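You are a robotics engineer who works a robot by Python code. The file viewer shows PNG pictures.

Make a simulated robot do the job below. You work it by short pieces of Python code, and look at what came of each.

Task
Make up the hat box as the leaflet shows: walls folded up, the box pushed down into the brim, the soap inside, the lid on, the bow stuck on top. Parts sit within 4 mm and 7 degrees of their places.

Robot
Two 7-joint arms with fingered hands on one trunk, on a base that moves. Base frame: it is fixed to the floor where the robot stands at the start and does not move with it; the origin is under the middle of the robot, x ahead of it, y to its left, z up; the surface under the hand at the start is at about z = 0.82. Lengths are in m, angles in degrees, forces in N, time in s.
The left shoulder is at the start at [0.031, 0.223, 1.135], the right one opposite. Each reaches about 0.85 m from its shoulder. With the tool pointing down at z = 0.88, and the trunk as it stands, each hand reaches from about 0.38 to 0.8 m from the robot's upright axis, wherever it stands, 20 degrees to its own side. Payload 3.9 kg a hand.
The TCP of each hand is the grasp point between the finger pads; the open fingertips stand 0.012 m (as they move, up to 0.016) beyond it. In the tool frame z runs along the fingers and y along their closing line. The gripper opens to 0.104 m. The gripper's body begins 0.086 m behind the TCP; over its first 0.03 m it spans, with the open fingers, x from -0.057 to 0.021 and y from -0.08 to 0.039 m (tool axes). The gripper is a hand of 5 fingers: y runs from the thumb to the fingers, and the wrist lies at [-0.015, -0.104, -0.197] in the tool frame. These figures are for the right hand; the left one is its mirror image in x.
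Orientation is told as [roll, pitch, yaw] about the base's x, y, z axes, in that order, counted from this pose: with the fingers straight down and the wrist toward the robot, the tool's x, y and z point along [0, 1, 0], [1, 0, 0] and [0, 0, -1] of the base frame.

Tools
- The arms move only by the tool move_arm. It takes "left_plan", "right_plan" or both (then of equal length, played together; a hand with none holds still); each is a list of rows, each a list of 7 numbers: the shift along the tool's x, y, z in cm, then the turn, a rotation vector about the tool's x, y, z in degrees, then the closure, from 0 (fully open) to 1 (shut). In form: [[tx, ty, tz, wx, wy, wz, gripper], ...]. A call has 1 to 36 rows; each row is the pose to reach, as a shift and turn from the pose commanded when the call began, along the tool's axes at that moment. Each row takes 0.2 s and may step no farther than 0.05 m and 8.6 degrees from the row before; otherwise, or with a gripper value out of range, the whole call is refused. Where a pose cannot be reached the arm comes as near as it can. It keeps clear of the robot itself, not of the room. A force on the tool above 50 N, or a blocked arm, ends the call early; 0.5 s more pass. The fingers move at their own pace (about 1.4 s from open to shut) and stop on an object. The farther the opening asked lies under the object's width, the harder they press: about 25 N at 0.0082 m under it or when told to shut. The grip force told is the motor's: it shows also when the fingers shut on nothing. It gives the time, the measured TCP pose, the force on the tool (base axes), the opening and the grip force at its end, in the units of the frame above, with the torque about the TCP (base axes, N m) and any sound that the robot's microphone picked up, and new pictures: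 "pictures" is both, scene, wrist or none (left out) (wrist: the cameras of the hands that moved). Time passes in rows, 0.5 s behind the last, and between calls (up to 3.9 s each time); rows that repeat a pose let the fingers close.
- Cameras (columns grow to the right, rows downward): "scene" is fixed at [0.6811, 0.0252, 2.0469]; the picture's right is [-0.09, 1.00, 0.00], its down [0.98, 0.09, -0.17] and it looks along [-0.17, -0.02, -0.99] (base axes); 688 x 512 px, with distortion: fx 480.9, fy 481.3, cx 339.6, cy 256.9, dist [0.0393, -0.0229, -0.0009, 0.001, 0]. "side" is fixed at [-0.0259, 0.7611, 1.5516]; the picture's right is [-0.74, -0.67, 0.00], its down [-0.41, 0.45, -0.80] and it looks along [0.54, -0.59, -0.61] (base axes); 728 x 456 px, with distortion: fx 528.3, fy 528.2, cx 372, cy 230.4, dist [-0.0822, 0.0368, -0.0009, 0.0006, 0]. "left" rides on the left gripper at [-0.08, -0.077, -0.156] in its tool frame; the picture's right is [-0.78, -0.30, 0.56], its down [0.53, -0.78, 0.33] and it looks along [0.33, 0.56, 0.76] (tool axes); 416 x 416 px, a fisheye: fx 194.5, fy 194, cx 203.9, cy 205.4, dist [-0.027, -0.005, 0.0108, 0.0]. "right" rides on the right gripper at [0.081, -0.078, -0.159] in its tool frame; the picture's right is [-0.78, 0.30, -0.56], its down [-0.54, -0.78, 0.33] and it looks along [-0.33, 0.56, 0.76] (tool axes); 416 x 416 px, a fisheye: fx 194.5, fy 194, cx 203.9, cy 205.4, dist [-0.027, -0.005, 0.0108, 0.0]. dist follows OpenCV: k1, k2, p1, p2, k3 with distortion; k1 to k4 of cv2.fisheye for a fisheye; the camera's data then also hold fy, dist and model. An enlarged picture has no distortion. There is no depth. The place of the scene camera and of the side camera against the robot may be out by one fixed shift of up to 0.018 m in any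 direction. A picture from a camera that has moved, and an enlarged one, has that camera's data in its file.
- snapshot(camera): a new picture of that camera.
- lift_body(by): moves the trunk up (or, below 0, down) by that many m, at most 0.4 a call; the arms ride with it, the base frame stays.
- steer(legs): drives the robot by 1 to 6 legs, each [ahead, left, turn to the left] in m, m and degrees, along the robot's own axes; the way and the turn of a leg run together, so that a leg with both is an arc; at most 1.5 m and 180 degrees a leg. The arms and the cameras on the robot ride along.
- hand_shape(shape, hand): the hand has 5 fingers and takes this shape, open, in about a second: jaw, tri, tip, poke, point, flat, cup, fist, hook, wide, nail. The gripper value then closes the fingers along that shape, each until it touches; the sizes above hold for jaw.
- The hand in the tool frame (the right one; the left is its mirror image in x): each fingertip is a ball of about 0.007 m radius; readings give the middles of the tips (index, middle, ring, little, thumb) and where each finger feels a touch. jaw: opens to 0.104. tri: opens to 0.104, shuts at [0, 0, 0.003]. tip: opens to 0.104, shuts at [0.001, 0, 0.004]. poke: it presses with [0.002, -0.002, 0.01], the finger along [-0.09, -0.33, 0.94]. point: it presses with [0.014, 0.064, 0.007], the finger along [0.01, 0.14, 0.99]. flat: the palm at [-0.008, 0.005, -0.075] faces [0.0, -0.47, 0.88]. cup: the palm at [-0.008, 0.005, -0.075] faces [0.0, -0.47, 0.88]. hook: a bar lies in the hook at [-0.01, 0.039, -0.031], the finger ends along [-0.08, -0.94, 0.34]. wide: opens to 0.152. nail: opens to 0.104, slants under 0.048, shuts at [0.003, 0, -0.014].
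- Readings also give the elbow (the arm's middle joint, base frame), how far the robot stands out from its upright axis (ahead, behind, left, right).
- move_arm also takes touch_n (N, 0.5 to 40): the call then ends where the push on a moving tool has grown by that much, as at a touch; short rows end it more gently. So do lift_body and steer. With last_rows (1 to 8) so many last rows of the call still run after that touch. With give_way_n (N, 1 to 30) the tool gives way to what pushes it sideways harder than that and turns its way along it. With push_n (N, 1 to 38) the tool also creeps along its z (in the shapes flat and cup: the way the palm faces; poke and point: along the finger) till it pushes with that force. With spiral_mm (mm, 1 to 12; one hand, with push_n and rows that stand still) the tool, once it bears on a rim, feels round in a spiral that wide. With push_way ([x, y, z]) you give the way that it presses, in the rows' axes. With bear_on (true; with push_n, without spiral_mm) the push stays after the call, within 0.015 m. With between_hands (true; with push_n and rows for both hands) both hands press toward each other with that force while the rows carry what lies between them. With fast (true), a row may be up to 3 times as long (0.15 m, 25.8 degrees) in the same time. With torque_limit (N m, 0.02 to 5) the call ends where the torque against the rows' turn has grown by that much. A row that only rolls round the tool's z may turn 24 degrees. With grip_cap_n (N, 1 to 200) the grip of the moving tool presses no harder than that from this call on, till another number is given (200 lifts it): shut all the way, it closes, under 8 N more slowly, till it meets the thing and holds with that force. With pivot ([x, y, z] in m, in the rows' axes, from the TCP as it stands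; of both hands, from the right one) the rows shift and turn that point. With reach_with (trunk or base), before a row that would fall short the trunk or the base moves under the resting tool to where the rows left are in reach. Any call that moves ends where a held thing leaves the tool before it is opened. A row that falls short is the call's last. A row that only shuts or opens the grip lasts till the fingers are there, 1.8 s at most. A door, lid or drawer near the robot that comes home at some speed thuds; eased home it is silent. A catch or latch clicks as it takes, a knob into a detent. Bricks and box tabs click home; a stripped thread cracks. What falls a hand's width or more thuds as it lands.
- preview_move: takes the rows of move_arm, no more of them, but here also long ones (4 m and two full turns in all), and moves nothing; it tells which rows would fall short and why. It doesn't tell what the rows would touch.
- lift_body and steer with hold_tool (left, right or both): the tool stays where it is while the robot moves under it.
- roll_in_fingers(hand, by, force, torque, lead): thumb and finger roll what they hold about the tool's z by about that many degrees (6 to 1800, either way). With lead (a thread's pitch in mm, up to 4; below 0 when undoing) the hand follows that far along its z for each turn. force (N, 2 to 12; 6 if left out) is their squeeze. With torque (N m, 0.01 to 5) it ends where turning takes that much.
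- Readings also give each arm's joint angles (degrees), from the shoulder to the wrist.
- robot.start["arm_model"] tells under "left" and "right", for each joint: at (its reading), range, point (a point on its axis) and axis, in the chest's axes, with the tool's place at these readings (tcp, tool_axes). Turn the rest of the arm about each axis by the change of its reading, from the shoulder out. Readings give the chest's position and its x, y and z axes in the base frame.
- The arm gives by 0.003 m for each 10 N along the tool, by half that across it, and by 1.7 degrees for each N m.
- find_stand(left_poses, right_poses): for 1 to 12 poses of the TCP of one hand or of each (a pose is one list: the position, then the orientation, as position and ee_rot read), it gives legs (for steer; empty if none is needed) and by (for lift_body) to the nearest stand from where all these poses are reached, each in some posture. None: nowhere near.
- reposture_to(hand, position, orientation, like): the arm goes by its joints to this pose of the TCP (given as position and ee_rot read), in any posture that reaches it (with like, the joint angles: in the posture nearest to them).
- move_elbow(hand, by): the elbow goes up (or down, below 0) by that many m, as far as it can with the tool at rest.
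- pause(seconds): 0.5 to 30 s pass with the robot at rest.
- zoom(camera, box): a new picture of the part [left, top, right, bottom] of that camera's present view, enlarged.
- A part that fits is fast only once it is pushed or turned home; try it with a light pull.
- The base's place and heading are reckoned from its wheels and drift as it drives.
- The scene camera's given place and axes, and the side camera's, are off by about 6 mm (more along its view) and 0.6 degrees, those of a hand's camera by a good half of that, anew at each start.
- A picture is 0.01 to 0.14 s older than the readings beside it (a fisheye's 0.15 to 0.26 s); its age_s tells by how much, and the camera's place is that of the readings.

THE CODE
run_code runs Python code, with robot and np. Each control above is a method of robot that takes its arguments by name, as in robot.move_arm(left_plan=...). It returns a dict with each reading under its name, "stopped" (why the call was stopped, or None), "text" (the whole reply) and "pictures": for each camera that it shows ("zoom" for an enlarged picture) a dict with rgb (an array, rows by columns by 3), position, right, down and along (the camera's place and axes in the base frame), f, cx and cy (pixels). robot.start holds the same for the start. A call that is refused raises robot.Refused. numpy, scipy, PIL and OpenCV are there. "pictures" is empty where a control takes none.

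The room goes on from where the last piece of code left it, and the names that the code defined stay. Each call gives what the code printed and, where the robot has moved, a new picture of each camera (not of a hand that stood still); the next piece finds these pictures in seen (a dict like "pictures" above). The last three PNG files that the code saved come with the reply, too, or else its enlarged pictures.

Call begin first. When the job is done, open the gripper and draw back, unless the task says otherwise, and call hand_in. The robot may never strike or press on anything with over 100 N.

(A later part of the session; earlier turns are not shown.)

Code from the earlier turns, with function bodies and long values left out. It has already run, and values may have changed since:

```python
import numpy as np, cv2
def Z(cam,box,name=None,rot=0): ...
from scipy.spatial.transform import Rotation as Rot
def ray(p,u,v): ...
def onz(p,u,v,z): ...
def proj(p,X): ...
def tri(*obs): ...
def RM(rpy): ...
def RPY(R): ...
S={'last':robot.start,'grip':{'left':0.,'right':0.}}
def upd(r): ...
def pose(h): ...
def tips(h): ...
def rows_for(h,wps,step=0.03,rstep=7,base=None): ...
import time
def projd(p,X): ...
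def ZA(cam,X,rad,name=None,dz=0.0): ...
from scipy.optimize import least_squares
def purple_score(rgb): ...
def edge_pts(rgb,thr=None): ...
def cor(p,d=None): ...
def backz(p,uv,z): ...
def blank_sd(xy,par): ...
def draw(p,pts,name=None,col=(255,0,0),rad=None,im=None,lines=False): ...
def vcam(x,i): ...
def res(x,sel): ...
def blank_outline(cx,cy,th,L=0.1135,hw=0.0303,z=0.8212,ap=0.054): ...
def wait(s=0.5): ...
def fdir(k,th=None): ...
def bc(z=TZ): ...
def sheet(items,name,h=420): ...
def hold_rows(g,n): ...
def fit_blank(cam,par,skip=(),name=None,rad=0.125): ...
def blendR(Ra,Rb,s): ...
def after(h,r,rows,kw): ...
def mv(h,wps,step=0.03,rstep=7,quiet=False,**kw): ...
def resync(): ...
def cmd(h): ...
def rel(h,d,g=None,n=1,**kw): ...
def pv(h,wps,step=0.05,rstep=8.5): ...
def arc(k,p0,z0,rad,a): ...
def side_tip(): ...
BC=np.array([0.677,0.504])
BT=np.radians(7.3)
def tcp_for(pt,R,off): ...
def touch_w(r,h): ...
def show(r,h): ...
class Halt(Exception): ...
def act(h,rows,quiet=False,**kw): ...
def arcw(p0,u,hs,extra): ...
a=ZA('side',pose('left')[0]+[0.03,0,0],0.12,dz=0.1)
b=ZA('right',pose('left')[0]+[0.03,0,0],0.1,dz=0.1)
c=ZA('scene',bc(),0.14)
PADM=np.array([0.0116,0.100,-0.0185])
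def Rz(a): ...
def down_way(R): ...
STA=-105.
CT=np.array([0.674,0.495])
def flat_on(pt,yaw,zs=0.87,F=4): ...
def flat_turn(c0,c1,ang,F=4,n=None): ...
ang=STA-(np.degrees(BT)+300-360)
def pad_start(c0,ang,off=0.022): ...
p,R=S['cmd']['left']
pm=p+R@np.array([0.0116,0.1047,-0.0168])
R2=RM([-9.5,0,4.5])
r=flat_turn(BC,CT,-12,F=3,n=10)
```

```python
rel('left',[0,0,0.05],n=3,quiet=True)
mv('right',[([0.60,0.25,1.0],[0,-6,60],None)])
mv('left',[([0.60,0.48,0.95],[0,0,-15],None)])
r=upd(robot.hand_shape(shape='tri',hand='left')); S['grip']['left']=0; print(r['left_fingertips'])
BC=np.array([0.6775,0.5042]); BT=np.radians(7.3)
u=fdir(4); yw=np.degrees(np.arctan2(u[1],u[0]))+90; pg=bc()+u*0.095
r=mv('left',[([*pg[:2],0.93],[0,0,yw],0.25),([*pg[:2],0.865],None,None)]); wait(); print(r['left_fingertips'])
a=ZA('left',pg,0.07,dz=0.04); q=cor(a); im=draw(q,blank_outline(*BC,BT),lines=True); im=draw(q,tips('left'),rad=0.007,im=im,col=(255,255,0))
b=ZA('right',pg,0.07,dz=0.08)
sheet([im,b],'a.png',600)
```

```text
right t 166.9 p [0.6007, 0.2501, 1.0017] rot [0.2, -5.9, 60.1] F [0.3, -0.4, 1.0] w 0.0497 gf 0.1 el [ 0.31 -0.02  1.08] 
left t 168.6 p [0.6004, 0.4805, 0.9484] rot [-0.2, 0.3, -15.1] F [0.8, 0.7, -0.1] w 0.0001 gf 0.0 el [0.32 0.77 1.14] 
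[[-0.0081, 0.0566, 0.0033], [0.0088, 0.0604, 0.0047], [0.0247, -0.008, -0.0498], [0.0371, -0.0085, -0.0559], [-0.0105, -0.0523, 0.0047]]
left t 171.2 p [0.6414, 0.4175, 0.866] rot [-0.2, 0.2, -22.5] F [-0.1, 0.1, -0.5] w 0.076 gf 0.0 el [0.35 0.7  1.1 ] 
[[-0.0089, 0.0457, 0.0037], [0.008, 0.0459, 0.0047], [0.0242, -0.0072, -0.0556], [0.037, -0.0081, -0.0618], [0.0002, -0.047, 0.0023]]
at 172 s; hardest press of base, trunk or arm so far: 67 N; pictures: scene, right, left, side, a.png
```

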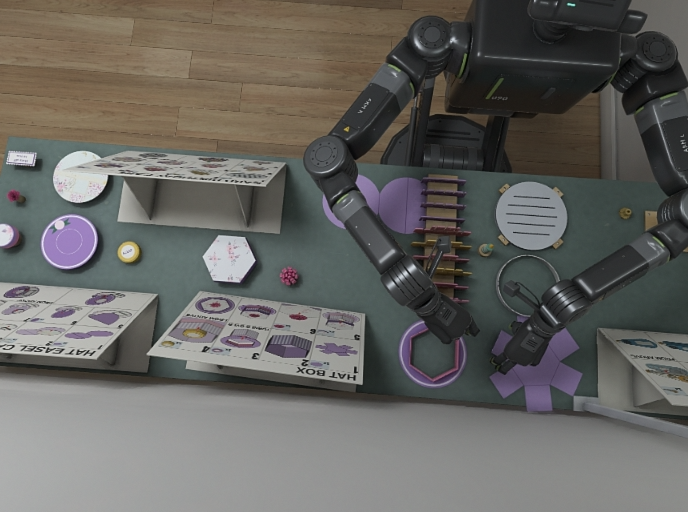

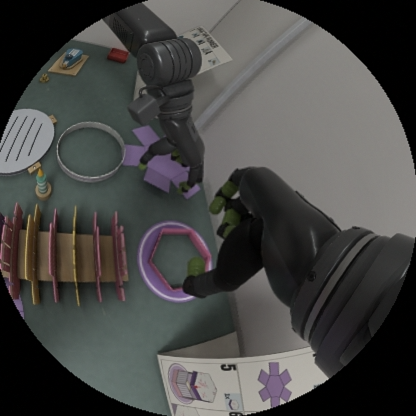

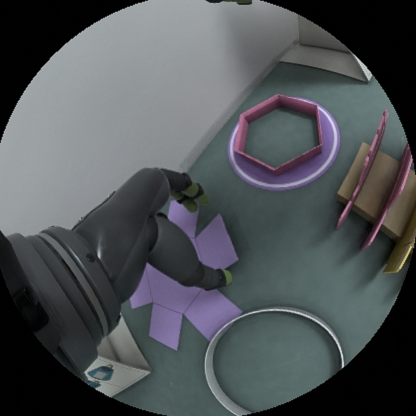

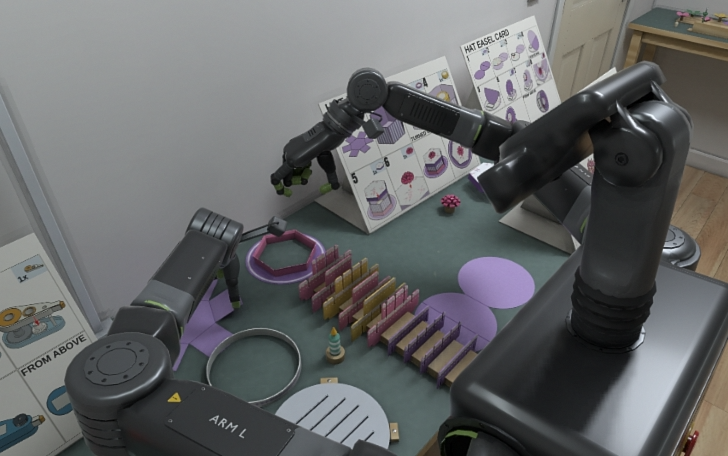

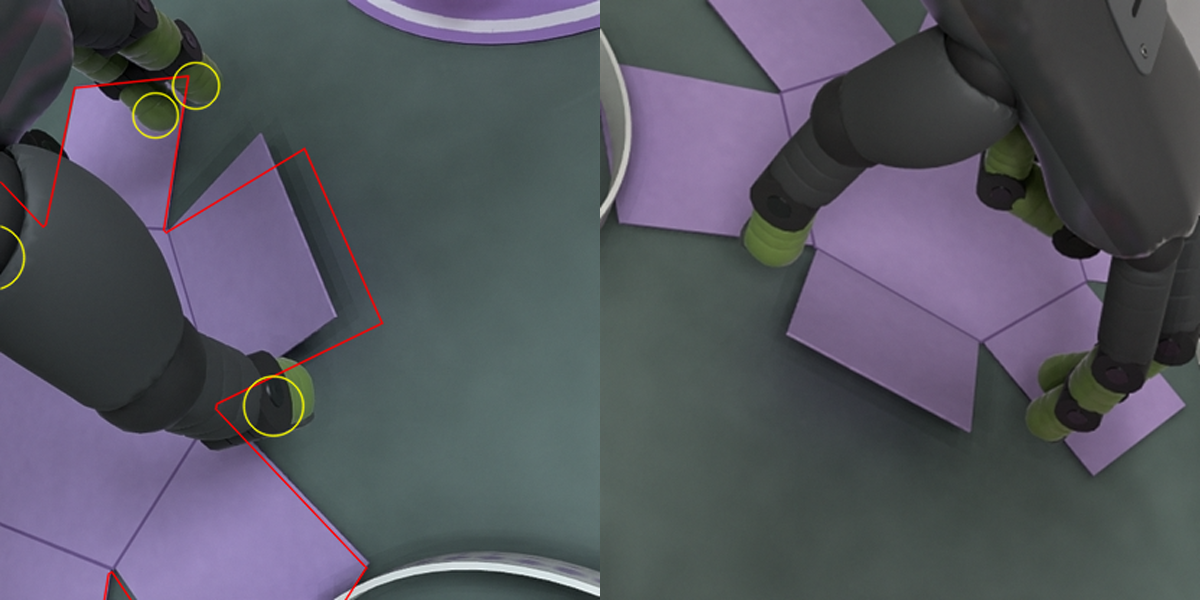

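```python
r=mv('left',[([*pg[:2],0.837],None,None,4)],touch_n=2)
r=mv('left',[(None,None,0.5,1)],grip_cap_n=3); r=wait(); show(r,'left'); print(r['left_fingertips'],touch_w(r,'left'))
a=ZA('left',pg,0.07,dz=0.04); b=ZA('right',pg,0.07,dz=0.05)
sheet([a,b],'a.png',600)
```

```text
left t 173.4 p [0.6414, 0.4153, 0.8366] rot [-0.1, 0.2, -22.5] F [-0.2, -0.1, 0.1] w 0.076 gf 0.0 el [0.36 0.7  1.08] 
left t 174.7 p [0.6414, 0.4152, 0.837] rot [-0.2, 0.2, -22.5] F [-0.53, 0.02, -0.15] w 0.0515 gf 2.9 el [0.35 0.7  1.09] 
    touch [None, [0.0107, 0.0316, -0.0011], None, None, [0.0015, -0.0287, -0.0055]]
left t 175.2 p [0.6414, 0.4151, 0.8369] rot [-0.2, 0.2, -22.5] F [0.13, 0.22, -0.01] w 0.0503 gf 0.7 el [0.35 0.7  1.09] 
    touch [[-0.0094, 0.0313, -0.0119], [0.0109, 0.0323, -0.0027], None, None, [0.0012, -0.0286, -0.0074]]
[[-0.0099, 0.0327, 0.0039], [0.0092, 0.0337, 0.0045], [0.0238, -0.0063, -0.0588], [0.0368, -0.0066, -0.0649], [0.0007, -0.0319, 0.0029]] [array([0.6668, 0.3945, 0.8487]), array([0.6754, 0.4128, 0.8394]), None, None, array([0.6155, 0.4272, 0.8444])]
at 175 s; hardest press of base, trunk or arm so far: 67 N; pictures: scene, left, side, a.png
```

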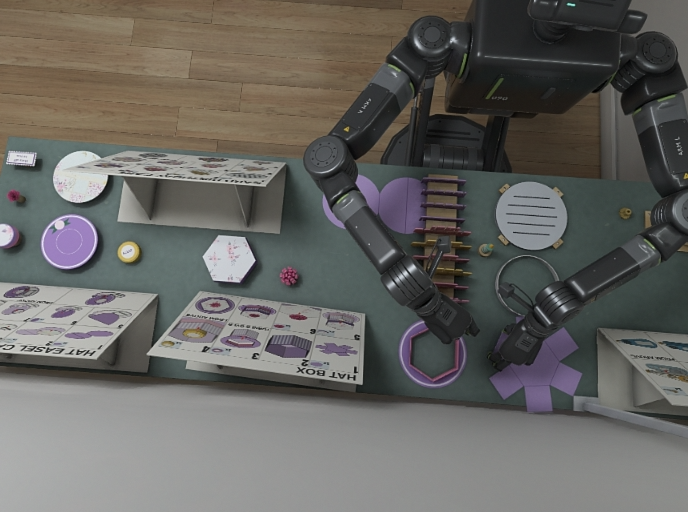

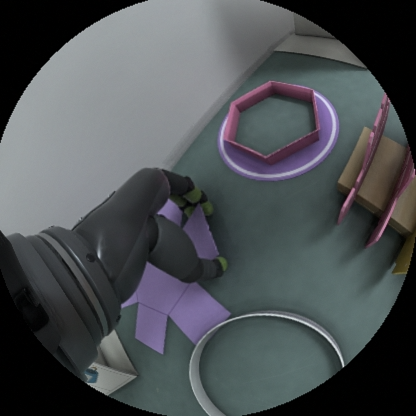

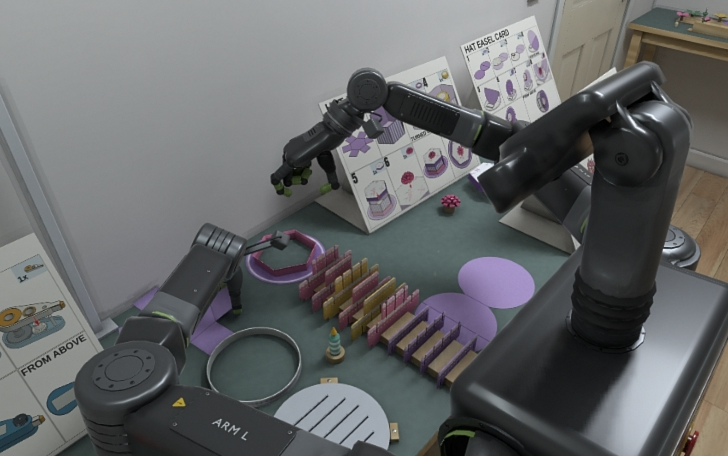

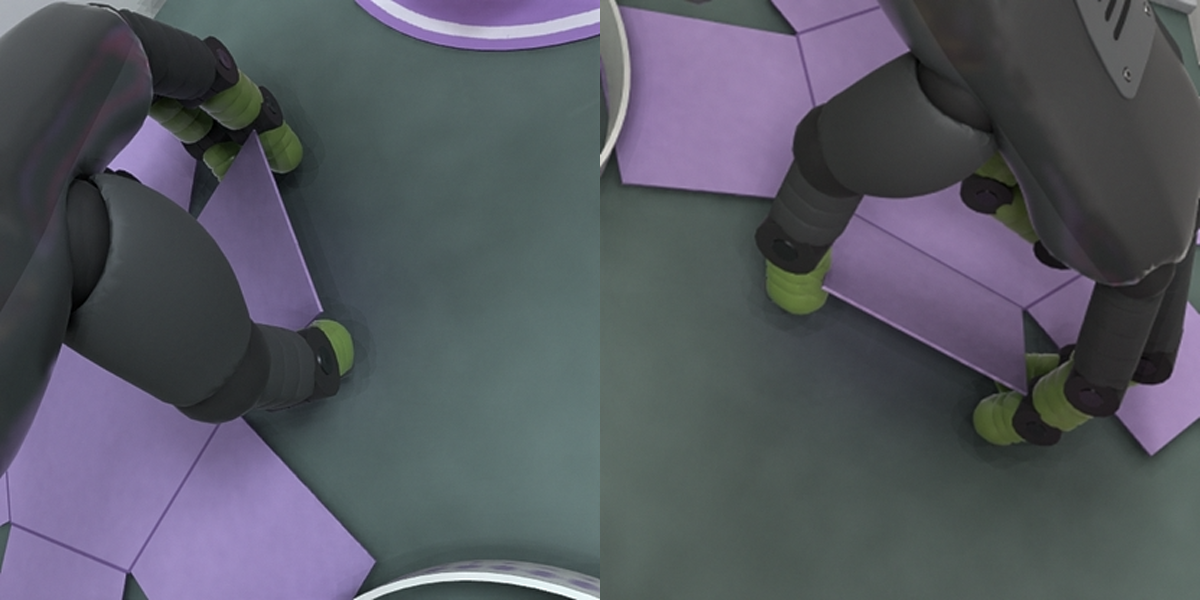

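```python
def turn(h,c0,c1,ang,n=None,**kw):
    p0,R0_=S['cmd'][h]; n=n or int(max(4,np.ceil(abs(ang)/3))); W=[]
    c0=np.array([c0[0],c0[1],0.]); c1=np.array([c1[0],c1[1],0.])
    for i in range(1,n+1):
        s=i/n; st=min(1,3*s); Q=Rz(ang*s)
        W.append((c0+(c1-c0)*st+Q@(p0-c0),Q@R0_,None))
    return mv(h,W,**kw)
r=mv('left',[(cmd('left')-u*0.006+[0,0,0.009],None,0.54,4)])
r=turn('left',BC,CT,-52.3); wait()
a=ZA('left',[*CT,0.82],0.13,dz=0.03); b=ZA('right',[*CT,0.82],0.14,dz=0.03); c=ZA('scene',[0.63,0.5,0.82],0.2)
sheet([a,b],'a.png',600); sheet([c],'b.png',600)
```

```text
left t 176.5 p [0.6435, 0.4201, 0.8448] rot [-0.2, 0.2, -22.5] F [-0.4, 0.2, 0.0] w 0.0479 gf 0.1 el [0.35 0.7  1.09] 
left t 180.6 p [0.5866, 0.4701, 0.8449] rot [0.1, -0.1, -74.9] F [0.3, 0.3, 0.9] w 0.0485 gf 0.0 el [0.33 0.76 1.06] 
    touch [None, [0.0059, 0.0422, -0.023], None, None, [0.0047, -0.0286, -0.0069]]
at 181 s; hardest press of base, trunk or arm so far: 67 N; pictures: scene, left, side, a.png, b.png
```

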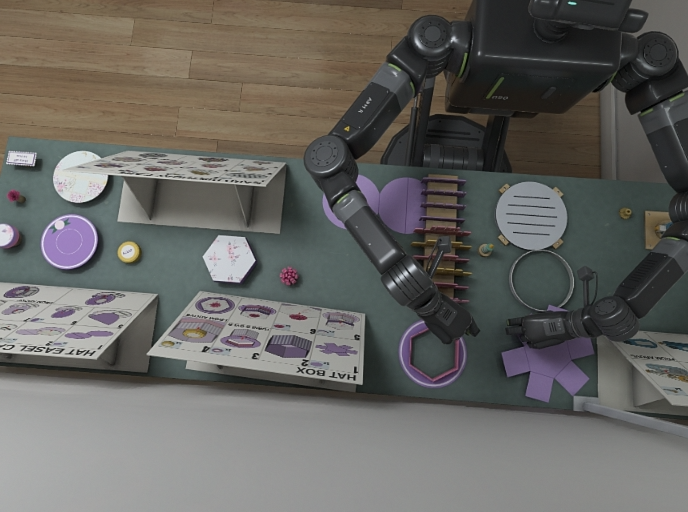

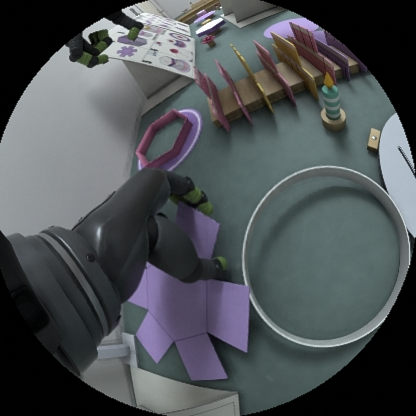

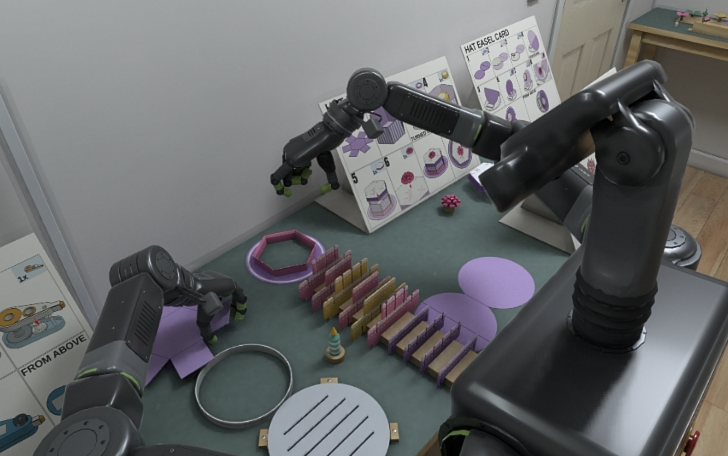

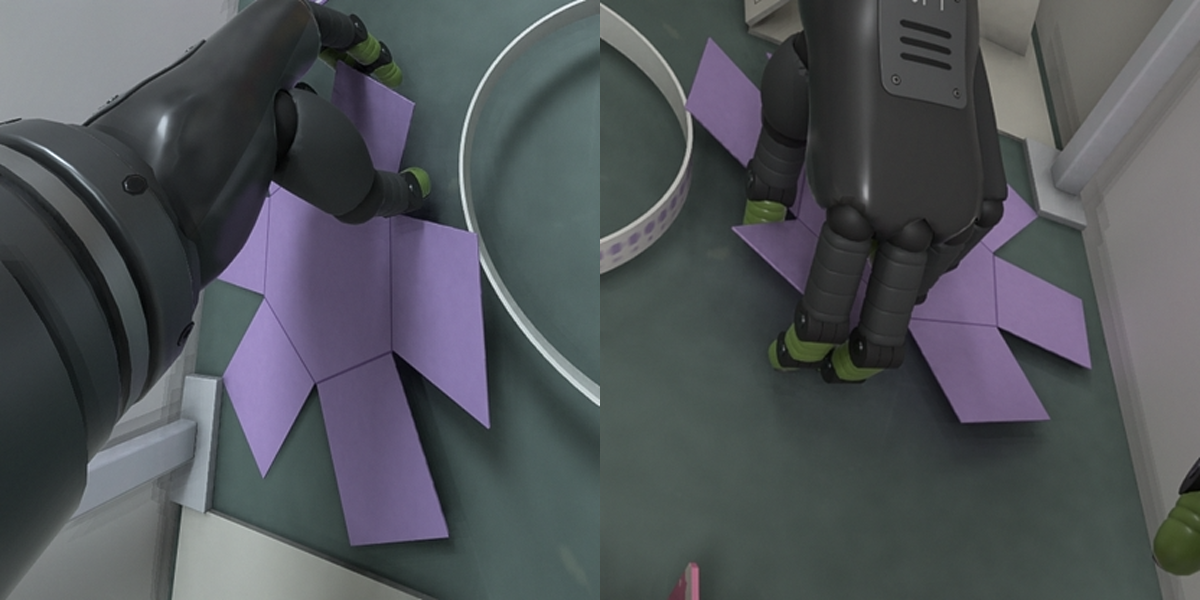

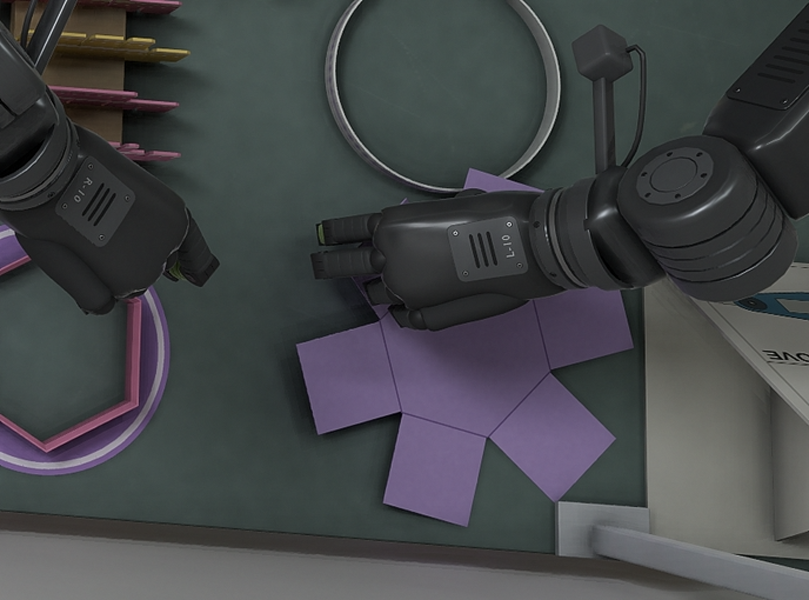

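```python
qa,qb,qc=cor(a),cor(b),cor(c); sa=416/600; sc_=510/600
def T3(*o): 
    X,e=tri(*[(q,(u+.5)*s-.5,(v+.5)*s-.5) for q,s,u,v in o]); return X,np.round(e,4)
print('V2',T3((qc,sc_,402,412),(qb,sa,912-600,320)))
print('V3',T3((qc,sc_,489,436),(qb,sa,996-600,326)))
print('V4',T3((qc,sc_,551,372),(qb,sa,995-600,252),(qa,sa,316,383)),T3((qc,sc_,489,436),(qb,sa,995-600,252),(qa,sa,264,295)))
print('V4b',T3((qc,sc_,551,372),(qa,sa,316,383)))
print('k3 corner',T3((qc,sc_,470,168),(qa,sa,477,233),(qb,sa,687-600,107)))
print('k3 corner2',T3((qa,sa,489,428),(qb,sa,710-600,38)))
print('k2 corner',T3((qc,sc_,633,347),(qa,sa,352,545)))
print('k5 corners',T3((qc,sc_,297,344),(qb,sa,961-600,422)),T3((qc,sc_,318,434),(qb,sa,1049-600,419)))
print('k4 corner',T3((qa,sa,414,104),(qb,sa,733-600,228)))
print('ring',[onz(qc,u*sc_,v*sc_,0.836) for u,v in [(330,70),(562,90),(445,190)]])
```

```text
V2 (array([0.6924, 0.527 , 0.768 ]), array([0.0136, 0.0136]))
V3 (array([0.7216, 0.5516, 0.7884]), array([0.0178, 0.0178]))
V4 (array([0.6881, 0.5875, 0.8101]), array([0.025 , 0.0377, 0.0149])) (array([0.71  , 0.5522, 0.8234]), array([0.0005, 0.0015, 0.0019]))
V4b (array([0.6653, 0.5938, 0.8195]), array([0.0007, 0.0007]))
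k3 corner (array([0.541 , 0.5242, 0.8692]), array([0.0061, 0.0038, 0.0037]))
k3 corner2 (array([0.5526, 0.5854, 0.8601]), array([0.0017, 0.0017]))
k2 corner (array([0.6441, 0.6499, 0.8171]), array([0.0003, 0.0003]))
k5 corners (array([0.6617, 0.4169, 0.8483]), array([0.0009, 0.0009])) (array([0.718 , 0.4361, 0.8379]), array([0.0012, 0.0012]))
k4 corner (array([0.56  , 0.4727, 0.8691]), array([0.0003, 0.0003]))
ring [array([0.4784, 0.4366, 0.836 ]), array([0.4781, 0.5928, 0.836 ]), array([0.5524, 0.5154, 0.836 ])]
at 181 s; hardest press of base, trunk or arm so far: 67 N; pictures: none, as the robot has not moved
```

```python
r=mv('left',[([0.617,0.438,0.845],[0,0,-42],None,14)]); wait()
c=ZA('scene',[0.63,0.5,0.82],0.2); a=ZA('left',[*CT,0.82],0.12,dz=0.03); b=ZA('right',[*CT,0.82],0.14,dz=0.03)
sheet([a,b],'a.png',600); sheet([c],'b.png',600)
```

```text
left t 184.6 p [0.6167, 0.4379, 0.8446] rot [-0.1, 0.0, -41.9] F [-0.1, 0.9, 0.5] w 0.0478 gf 0.1 el [0.34 0.74 1.09]
at 185 s; hardest press of base, trunk or arm so far: 67 N; pictures: scene, left, side, a.png, b.png
```

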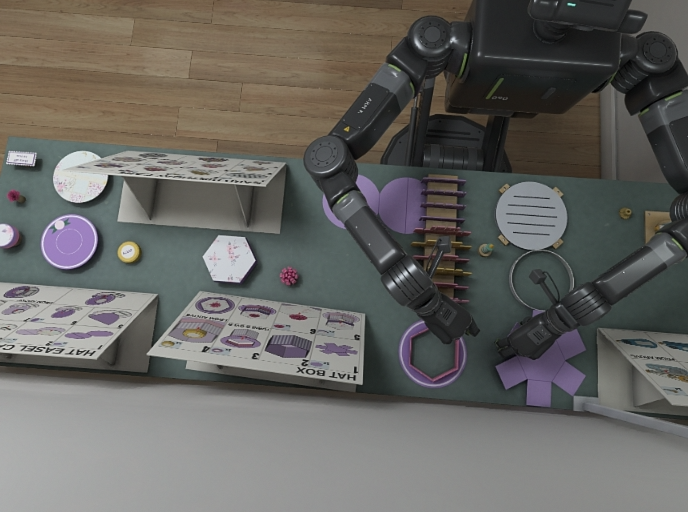

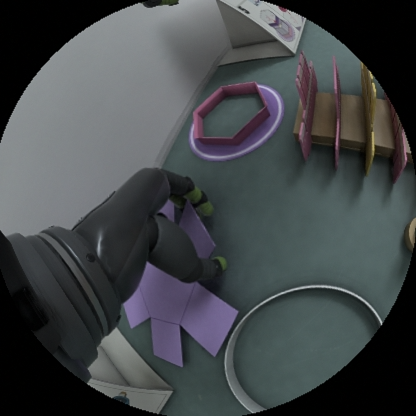

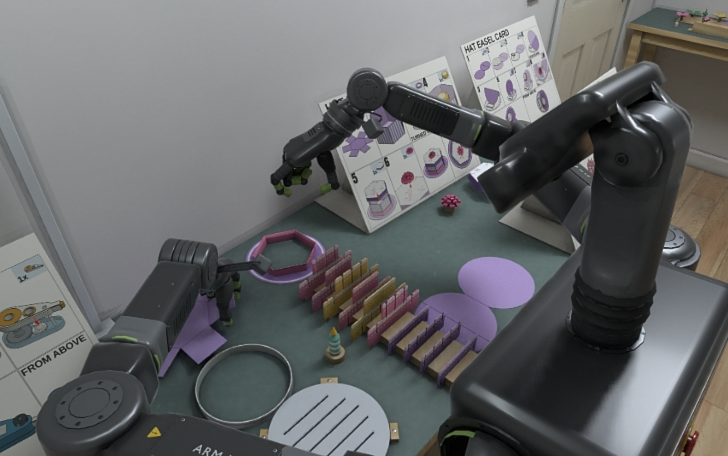

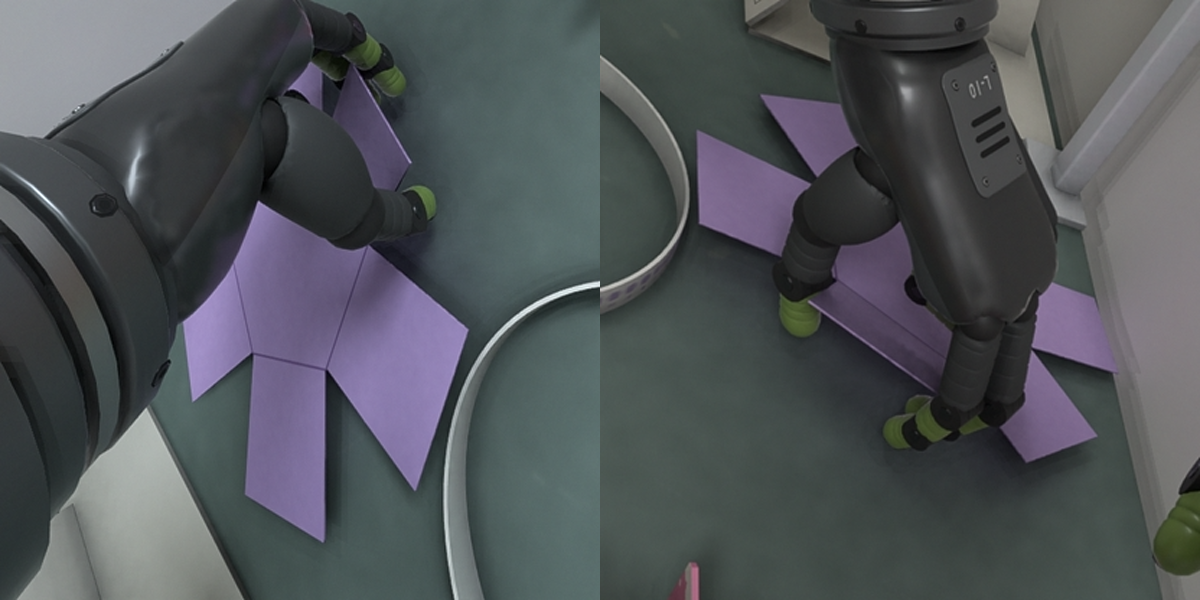

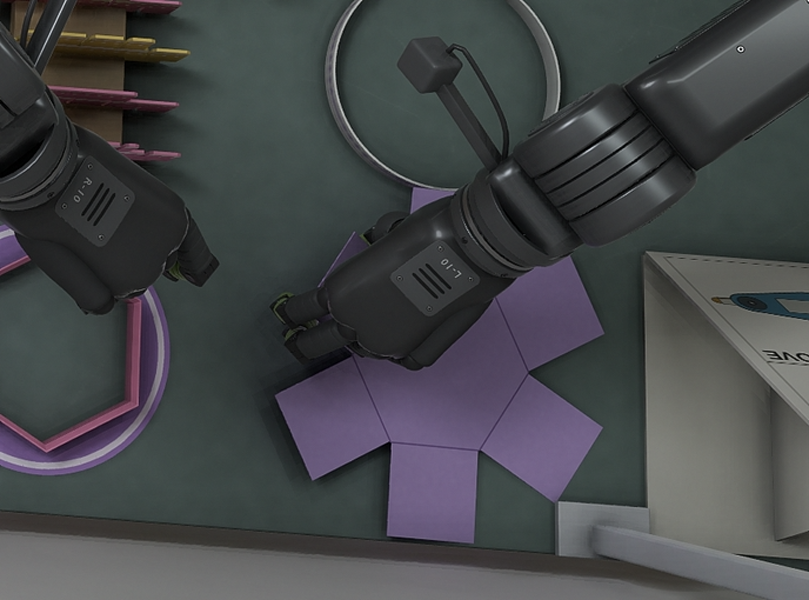

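```python
r=mv('left',[([0.622,0.420,0.842],[0,0,-38],None,8),([0.621,0.418,0.835],None,None,4)])
r=mv('left',[(None,None,0.25,8)],grip_cap_n=6)
r=mv('left',[(cmd('left')+[0,0,0.07],None,None,5)]); wait()
c=ZA('scene',[0.63,0.5,0.82],0.2); a=ZA('left',[*CT,0.82],0.12,dz=0.03); b=ZA('right',[*CT,0.82],0.14,dz=0.03)
sheet([a,b],'a.png',600); sheet([c],'b.png',600)
```

```text
left t 188.0 p [0.621, 0.4194, 0.8349] rot [0.0, -0.1, -38.0] F [-0.6, -0.2, 0.3] w 0.0476 gf 0.1 el [0.35 0.72 1.08] 
left t 190.7 p [0.6211, 0.4194, 0.8349] rot [0.0, -0.1, -38.0] F [0.06, 0.16, -0.06] w 0.0782 gf 0.1 el [0.35 0.72 1.08] 
left t 192.3 p [0.6223, 0.4191, 0.9047] rot [0.0, 0.2, -38.0] F [-0.3, 0.5, 0.6] w 0.0783 gf 0.0 el [0.34 0.72 1.12]
at 193 s; hardest press of base, trunk or arm so far: 67 N; pictures: scene, left, side, a.png, b.png
```

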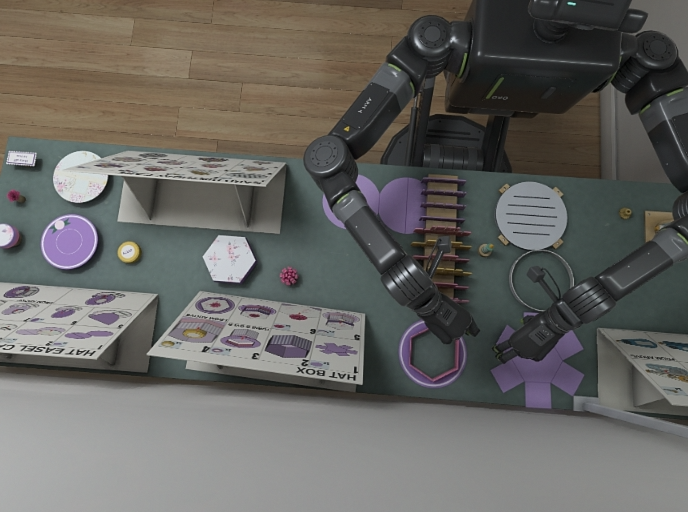

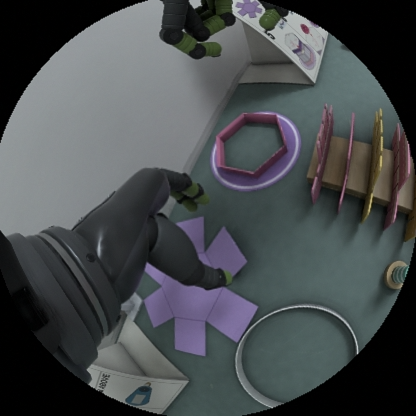

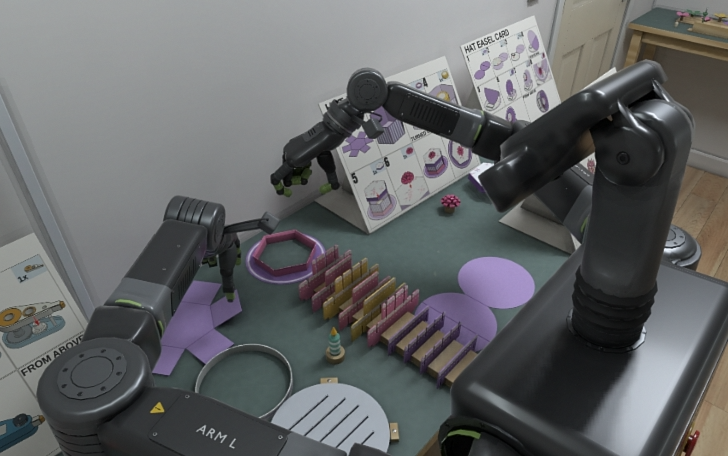

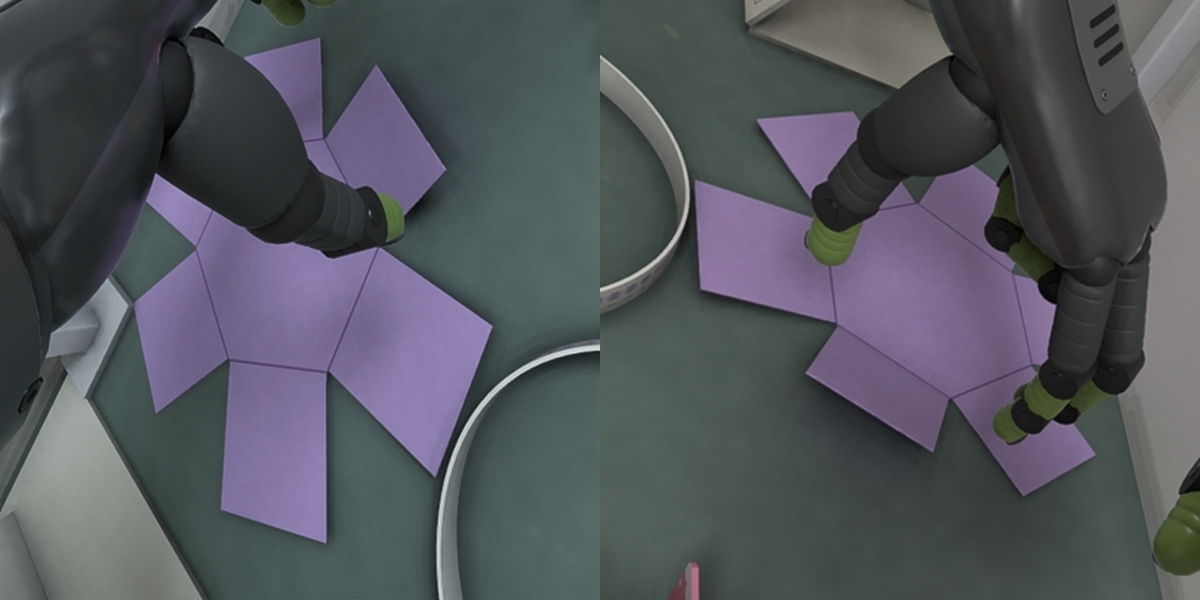

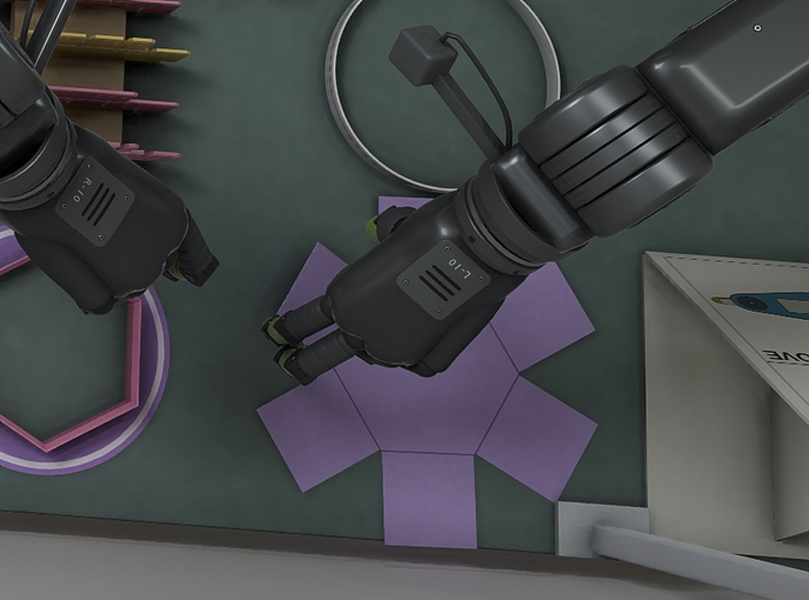

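```python
from scipy.ndimage import map_coordinates
AP=0.0537; HW=0.0303; LF=0.0598; ZB=0.8208
def box_model(par):
    cx,cy,th=par[:3]; c=np.array([cx,cy,ZB if len(par)<10 else par[9]]); segs=[];faces=[]
    for k in range(6):
        a=th+k*np.pi/3; u=np.array([np.cos(a),np.sin(a),0]); w=np.array([-u[1],u[0],0]); f=par[3+k]
        d=u*np.cos(f)+np.array([0,0,np.sin(f)])
        A=c+u*AP-w*HW; B=c+u*AP+w*HW; C=B+d*LF; D=A+d*LF
        segs+=[(A,B,'line'),(B,C,'step'),(C,D,'step'),(D,A,'step')]; faces.append((A,B-A,D-A))
    return segs,faces
def hidden(P,o,faces):
    hid=np.zeros(len(P),bool); D=o-P
    for A,e1,e2 in faces:
        n=np.cross(e1,e2); den=D@n
        with np.errstate(all='ignore'): t=((A-P)@n)/den
        Q=P+D*t[:,None]-A; a=Q@e1/(e1@e1); b=Q@e2/(e2@e2)
        hid|=(t*np.linalg.norm(D,axis=1)>0.003)&(t<1)&(a>0)&(a<1)&(b>0)&(b<1)
    return hid
SS=np.linspace(0.1,0.9,9)
def samples(model,par):
    segs,faces=model(par)
    P=np.array([A+(B-A)*s for A,B,_ in segs for s in SS]); Tn=np.array([(B-A) for A,B,_ in segs for s in SS]); ty=np.array([t=='line' for _,_,t in segs for s in SS])
    return P,Tn,ty,faces
def purple_ok(c): return ((c[...,0]+c[...,2])/2-c[...,1]>0.10*c[...,1]+3)&(c[...,2]>c[...,0])&(c[...,2]>45)
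def edge_fit(vs,model,par,free,sig,radii=(0.008,0.005,0.003,0.002,0.0012),ok=purple_ok,voff=0.001):
    par=np.array(par,float); p_init=par.copy(); free=np.array(free); sig=np.array(sig,float)
    Q=[cor(v) for v in vs]; IM=[cv2.GaussianBlur(v['rgb'].astype(np.float32),(0,0),0.8) for v in vs]; offs=np.zeros((len(vs),3))
    for rad in radii:
        P,Tn,ty,faces=samples(model,par); obs=[]
        for j,(q,im) in enumerate(zip(Q,IM)):
            o=q['position']; uv=proj(q,P+offs[j]); t2=proj(q,P+offs[j]+Tn*0.01)-uv; t2/=np.linalg.norm(t2,axis=1)[:,None]+1e-9; n2=np.stack([-t2[:,1],t2[:,0]],1)
            px=np.linalg.norm(proj(q,P+np.array(q['right'])*0.001)-proj(q,P),axis=1)/0.001
            vis=~hidden(P,o,faces)&(uv[:,0]>5)&(uv[:,1]>5)&(uv[:,0]<im.shape[1]-5)&(uv[:,1]<im.shape[0]-5)&((P-o)@q['along']>0.03)
            I=[];M=[];W=[]
            for i in np.where(vis)[0]:
                R_=max(2.0,rad*px[i]); s=np.arange(-R_-3,R_+3.01,0.5); pts=uv[i]+s[:,None]*n2[i]
                pr=np.stack([np.mean([map_coordinates(im[...,ch],[pts[:,1]+e*t2[i,1],pts[:,0]+e*t2[i,0]],order=1,mode='nearest') for e in(-1.5,0,1.5)],0) for ch in range(3)],1)
                g=np.linalg.norm(pr[4:]-pr[:-4],axis=1)[4:-4]; L=pr.mean(1); rg=((L[:-10]+L[10:])/2-L[5:-5]-np.abs(L[:-10]-L[10:])/2)[1:-1]
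                okk=ok(pr); good=okk[:-12]|okk[12:]; sc=np.maximum(rg*3.5,g*0.7) if ty[i] else g
                sc=sc*good; ss=s[6:-6]; m=np.argmax(np.minimum(sc,40)*np.exp(-0.3*(ss/R_)**2)+sc*0.05)
                while 0<m<len(sc)-1 and max(sc[m-1],sc[m+1])>sc[m]: m+= 1 if sc[m+1]>sc[m-1] else -1
                if sc[m]>9 and 0<m<len(sc)-1: I.append(i);M.append(uv[i]+ss[m]*n2[i]);W.append(px[i])
            I=np.array(I,int); obs.append((I,np.array(M).reshape(-1,2),n2[I],np.array(W)))
        def f(x):
            pp=par.copy(); pp[free]=x[:len(free)]; P=samples(model,pp)[0]; of=x[len(free):].reshape(-1,3); out=[]
            for j,(q,(I,M,N,W)) in enumerate(zip(Q,obs)):
                if len(I):
                    e=((proj(q,P[I]+of[j])-M)*N).sum(1)/W/max(0.0004,rad/4); out.append(np.sign(e)*np.sqrt(np.log1p(e*e)))
            out+=[(pp[free]-p_init[free])/sig,of.ravel()/voff*3]; return np.concatenate(out)
        sol=least_squares(f,np.r_[par[free],offs.ravel()],x_scale=np.r_[sig,np.full(offs.size,0.005)],max_nfev=12)
        par[free]=sol.x[:len(free)]; offs=sol.x[len(free):].reshape(-1,3)
    return par,offs,[len(o[0]) for o in obs]
def wire(v,model,par,off=np.zeros(3),col=(255,255,0),im=None):
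    q=cor(v); im=v['rgb'].copy() if im is None else im; segs,faces=model(par)
    for A,B,_ in segs:
        P=A+(B-A)*np.linspace(0,1,13)[:,None]; hd=hidden(P,q['position'],faces); uv=proj(q,P+off)
        for i in range(len(P)):
            if not hd[i] and np.abs(uv[i]).max()<5000: cv2.circle(im,tuple(int(round(c*16)) for c in uv[i]),12,col,-1,cv2.LINE_AA,4)
    return im
BOX=np.r_[0.670,0.508,np.radians(3),np.radians([0,0,0,0,25,0])]
def fit_box(cams=('scene','left','right'),rad=0.125,name='a.png',free=range(9),radii=(0.008,0.005,0.003,0.002,0.0012),dz=0.05):
    global BOX,BC,BT,VS
    VS=[ZA(c,[*BOX[:2],0.82],rad,dz=dz) for c in cams]; free=list(free)
    sg=np.r_[0.01,0.01,0.15,np.full(6,0.3),0.01]
    BOX,offs,n=edge_fit(VS,box_model,BOX,free,sg[free],radii)
    BC=BOX[:2].copy(); BT=BOX[2]
    print('box',BOX[:2],'th',np.round(np.degrees(BOX[2]),1),'angles',np.round(np.degrees(BOX[3:9]),1),BOX[9:],n,np.round(offs*1000,1).tolist())
    sheet([wire(v,box_model,BOX,o) for v,o in zip(VS,offs)],name,520)
mv('left',[([0.58,0.56,0.97],[0,0,-25],0.25)])
r=upd(robot.hand_shape(shape='poke',hand='left')); S['grip']['left']=0
r=upd(robot.hand_shape(shape='poke',hand='right')); S['grip']['right']=0; print(r['right_fingertips']); wait()
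t0=time.time(); fit_box(); print(time.time()-t0)
```

```text
left t 195.1 p [0.5793, 0.5598, 0.9709] rot [-0.2, 0.0, -25.1] F [0.1, 0.2, 0.0] w 0.078 gf 0.1 el [0.27 0.83 1.15] 
[[0.0016, 0.0042, 0.004], [-0.0094, -0.0024, -0.0446], [-0.0246, -0.0072, -0.0498], [-0.0383, -0.0089, -0.0567], [0.0102, 0.0019, -0.0385]]
box [0.6704 0.5109] th 2.7 angles [ 0.6 -0.2  1.7  4.2 23.9  0.5] [] [216, 190, 216] [[0.5, 0.1, -0.2], [-0.4, -0.8, -0.0], [-0.1, 0.7, 0.4]]
10.12853717803955
at 199 s; hardest press of base, trunk or arm so far: 67 N; pictures: scene, right, left, side, a.png
```

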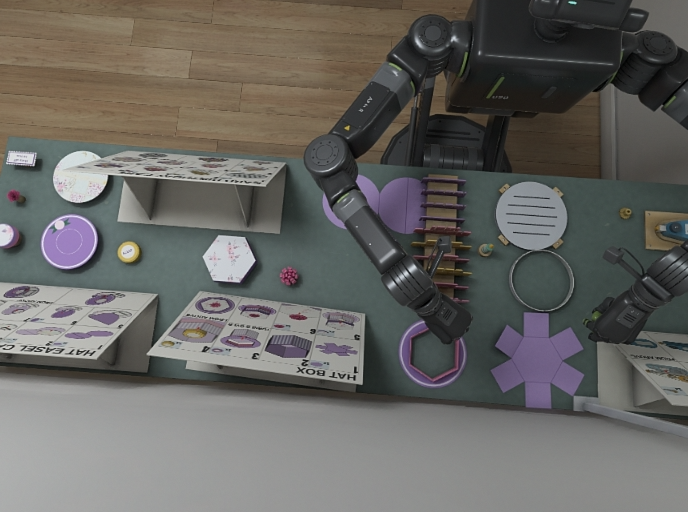

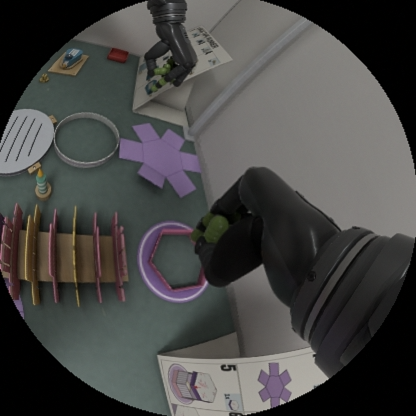

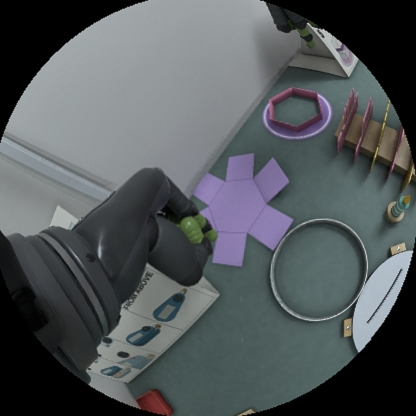

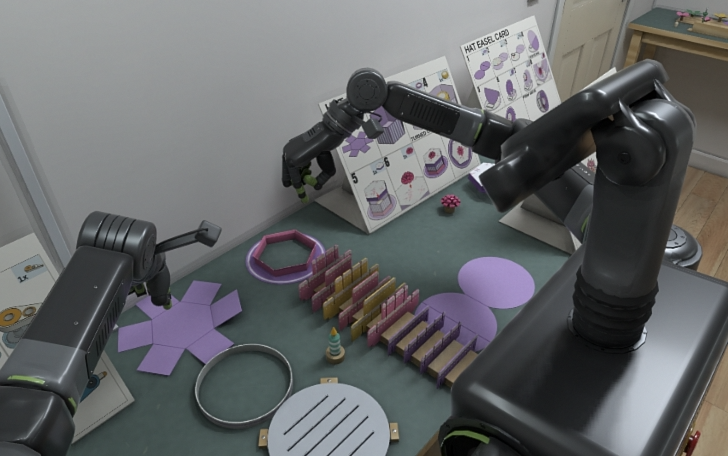

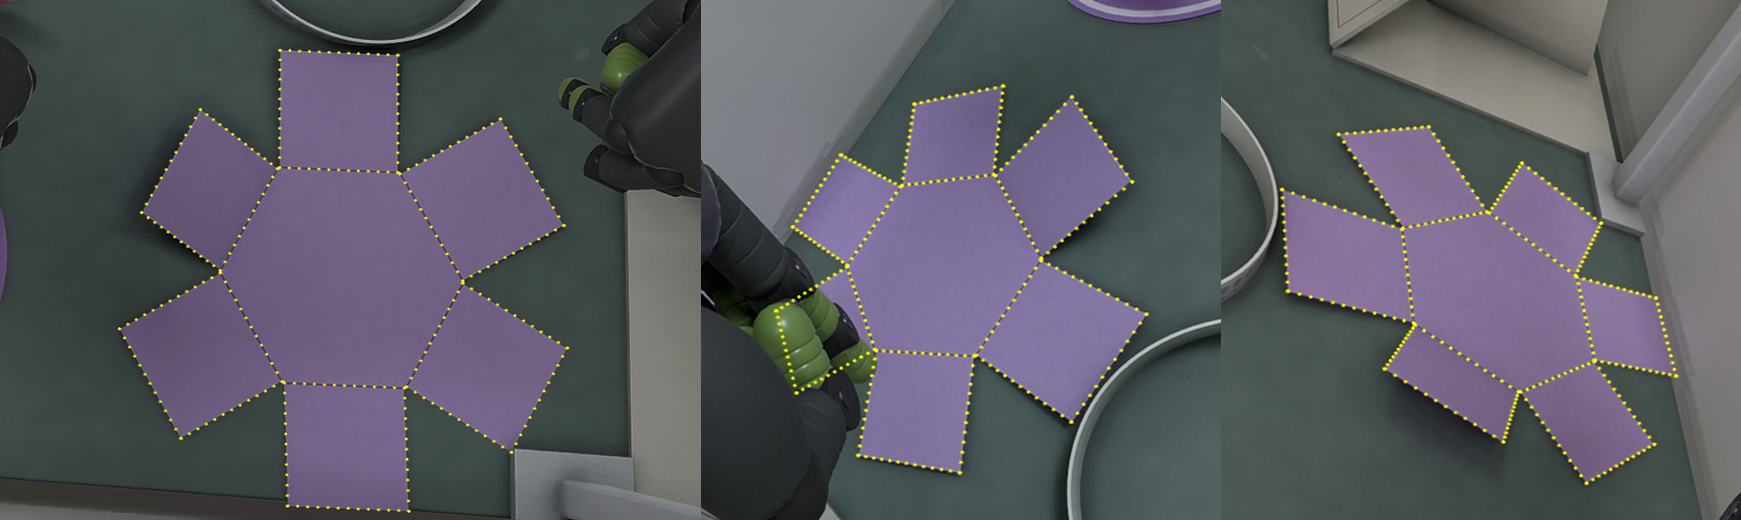

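```python
PK={'right':np.array([0.002,0.004,0.004]),'left':np.array([-0.002,0.004,0.004])}
def holder(h,pt,yaw,F=5,pitch=-15,roll=0,zs=0.93):
    R=RM([roll,pitch,yaw]); pt=np.array([pt[0],pt[1],0.])
    mv(h,[(tcp_for(pt+[0,0,zs],R,PK[h]),R,None),(tcp_for(pt+[0,0,0.842],R,PK[h]),R,None,5)],quiet=True)
    mv(h,[(tcp_for(pt+[0,0,0.818],R,PK[h]),R,None)],step=0.003,touch_n=2.2,quiet=True)
    return act(h,hold_rows(0,6),push_n=F,push_way=down_way(R),bear_on=True)
k=4; u=fdir(k)
holder('left',bc()-u*0.025,-30,zs=0.95)
def push_pose(u,th,yaw,h='right',roll=0):
    t=np.radians(th); pitch=np.interp(th,[30,95],[-17,-33]); R=RM([roll,pitch,yaw])
    hz=max(0.015,min(LF*np.sin(min(t,np.pi/2))-0.008,0.046))
    rad=AP+LF*np.cos(t)+0.0095 if th<=70 else 0
    rad=max(rad,AP+hz/np.tan(t)+0.0095/np.sin(t)) if th>70 else rad
    if 70<th<90: rad=AP+LF*np.cos(t)*np.interp(th,[70,90],[1,hz/LF])+0.0095
    return tcp_for(bc()+u*rad+[0,0,hz],R,PK[h]),R
p,R=push_pose(u,24,85)
r=mv('right',[(p+u*0.008+[0,0,0.10],R,None)])
r=upd(robot.move_elbow(hand='right',by=0.05)); print(r['right_elbow'],r['stopped'])
r=mv('right',[(p+u*0.008+[0,0,0.04],R,None,3)]); wait()
a=ZA('left',bc()+u*0.14,0.11,dz=0.08); b=ZA('side',bc()+u*0.14,0.12,dz=0.1)
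sheet([a,b],'a.png',600)
```

```text
left t 204.3 p [0.6795, 0.5368, 0.8321] rot [0.0, -15.3, -30.1] F [-0.55, 0.31, 3.42] w 0.0 gf 0.1 el [0.31 0.79 1.06] 
    touch [[-0.0048, 0.0038, 0.0107], None, None, None, None]
right t 206.2 p [0.6158, 0.3941, 0.9405] rot [0.1, -17.0, 85.1] F [-1.0, 0.1, 0.4] w 0.0 gf 0.1 el [0.35 0.09 1.05] 
[0.3569, 0.0764, 1.0896] None
right t 208.4 p [0.6143, 0.3933, 0.8804] rot [0.1, -16.9, 85.0] F [0.2, -0.2, 0.2] w 0.0 gf 0.2 el [0.35 0.08 1.06]
at 209 s; hardest press of base, trunk or arm so far: 67 N; pictures: scene, right, left, side, a.png
```

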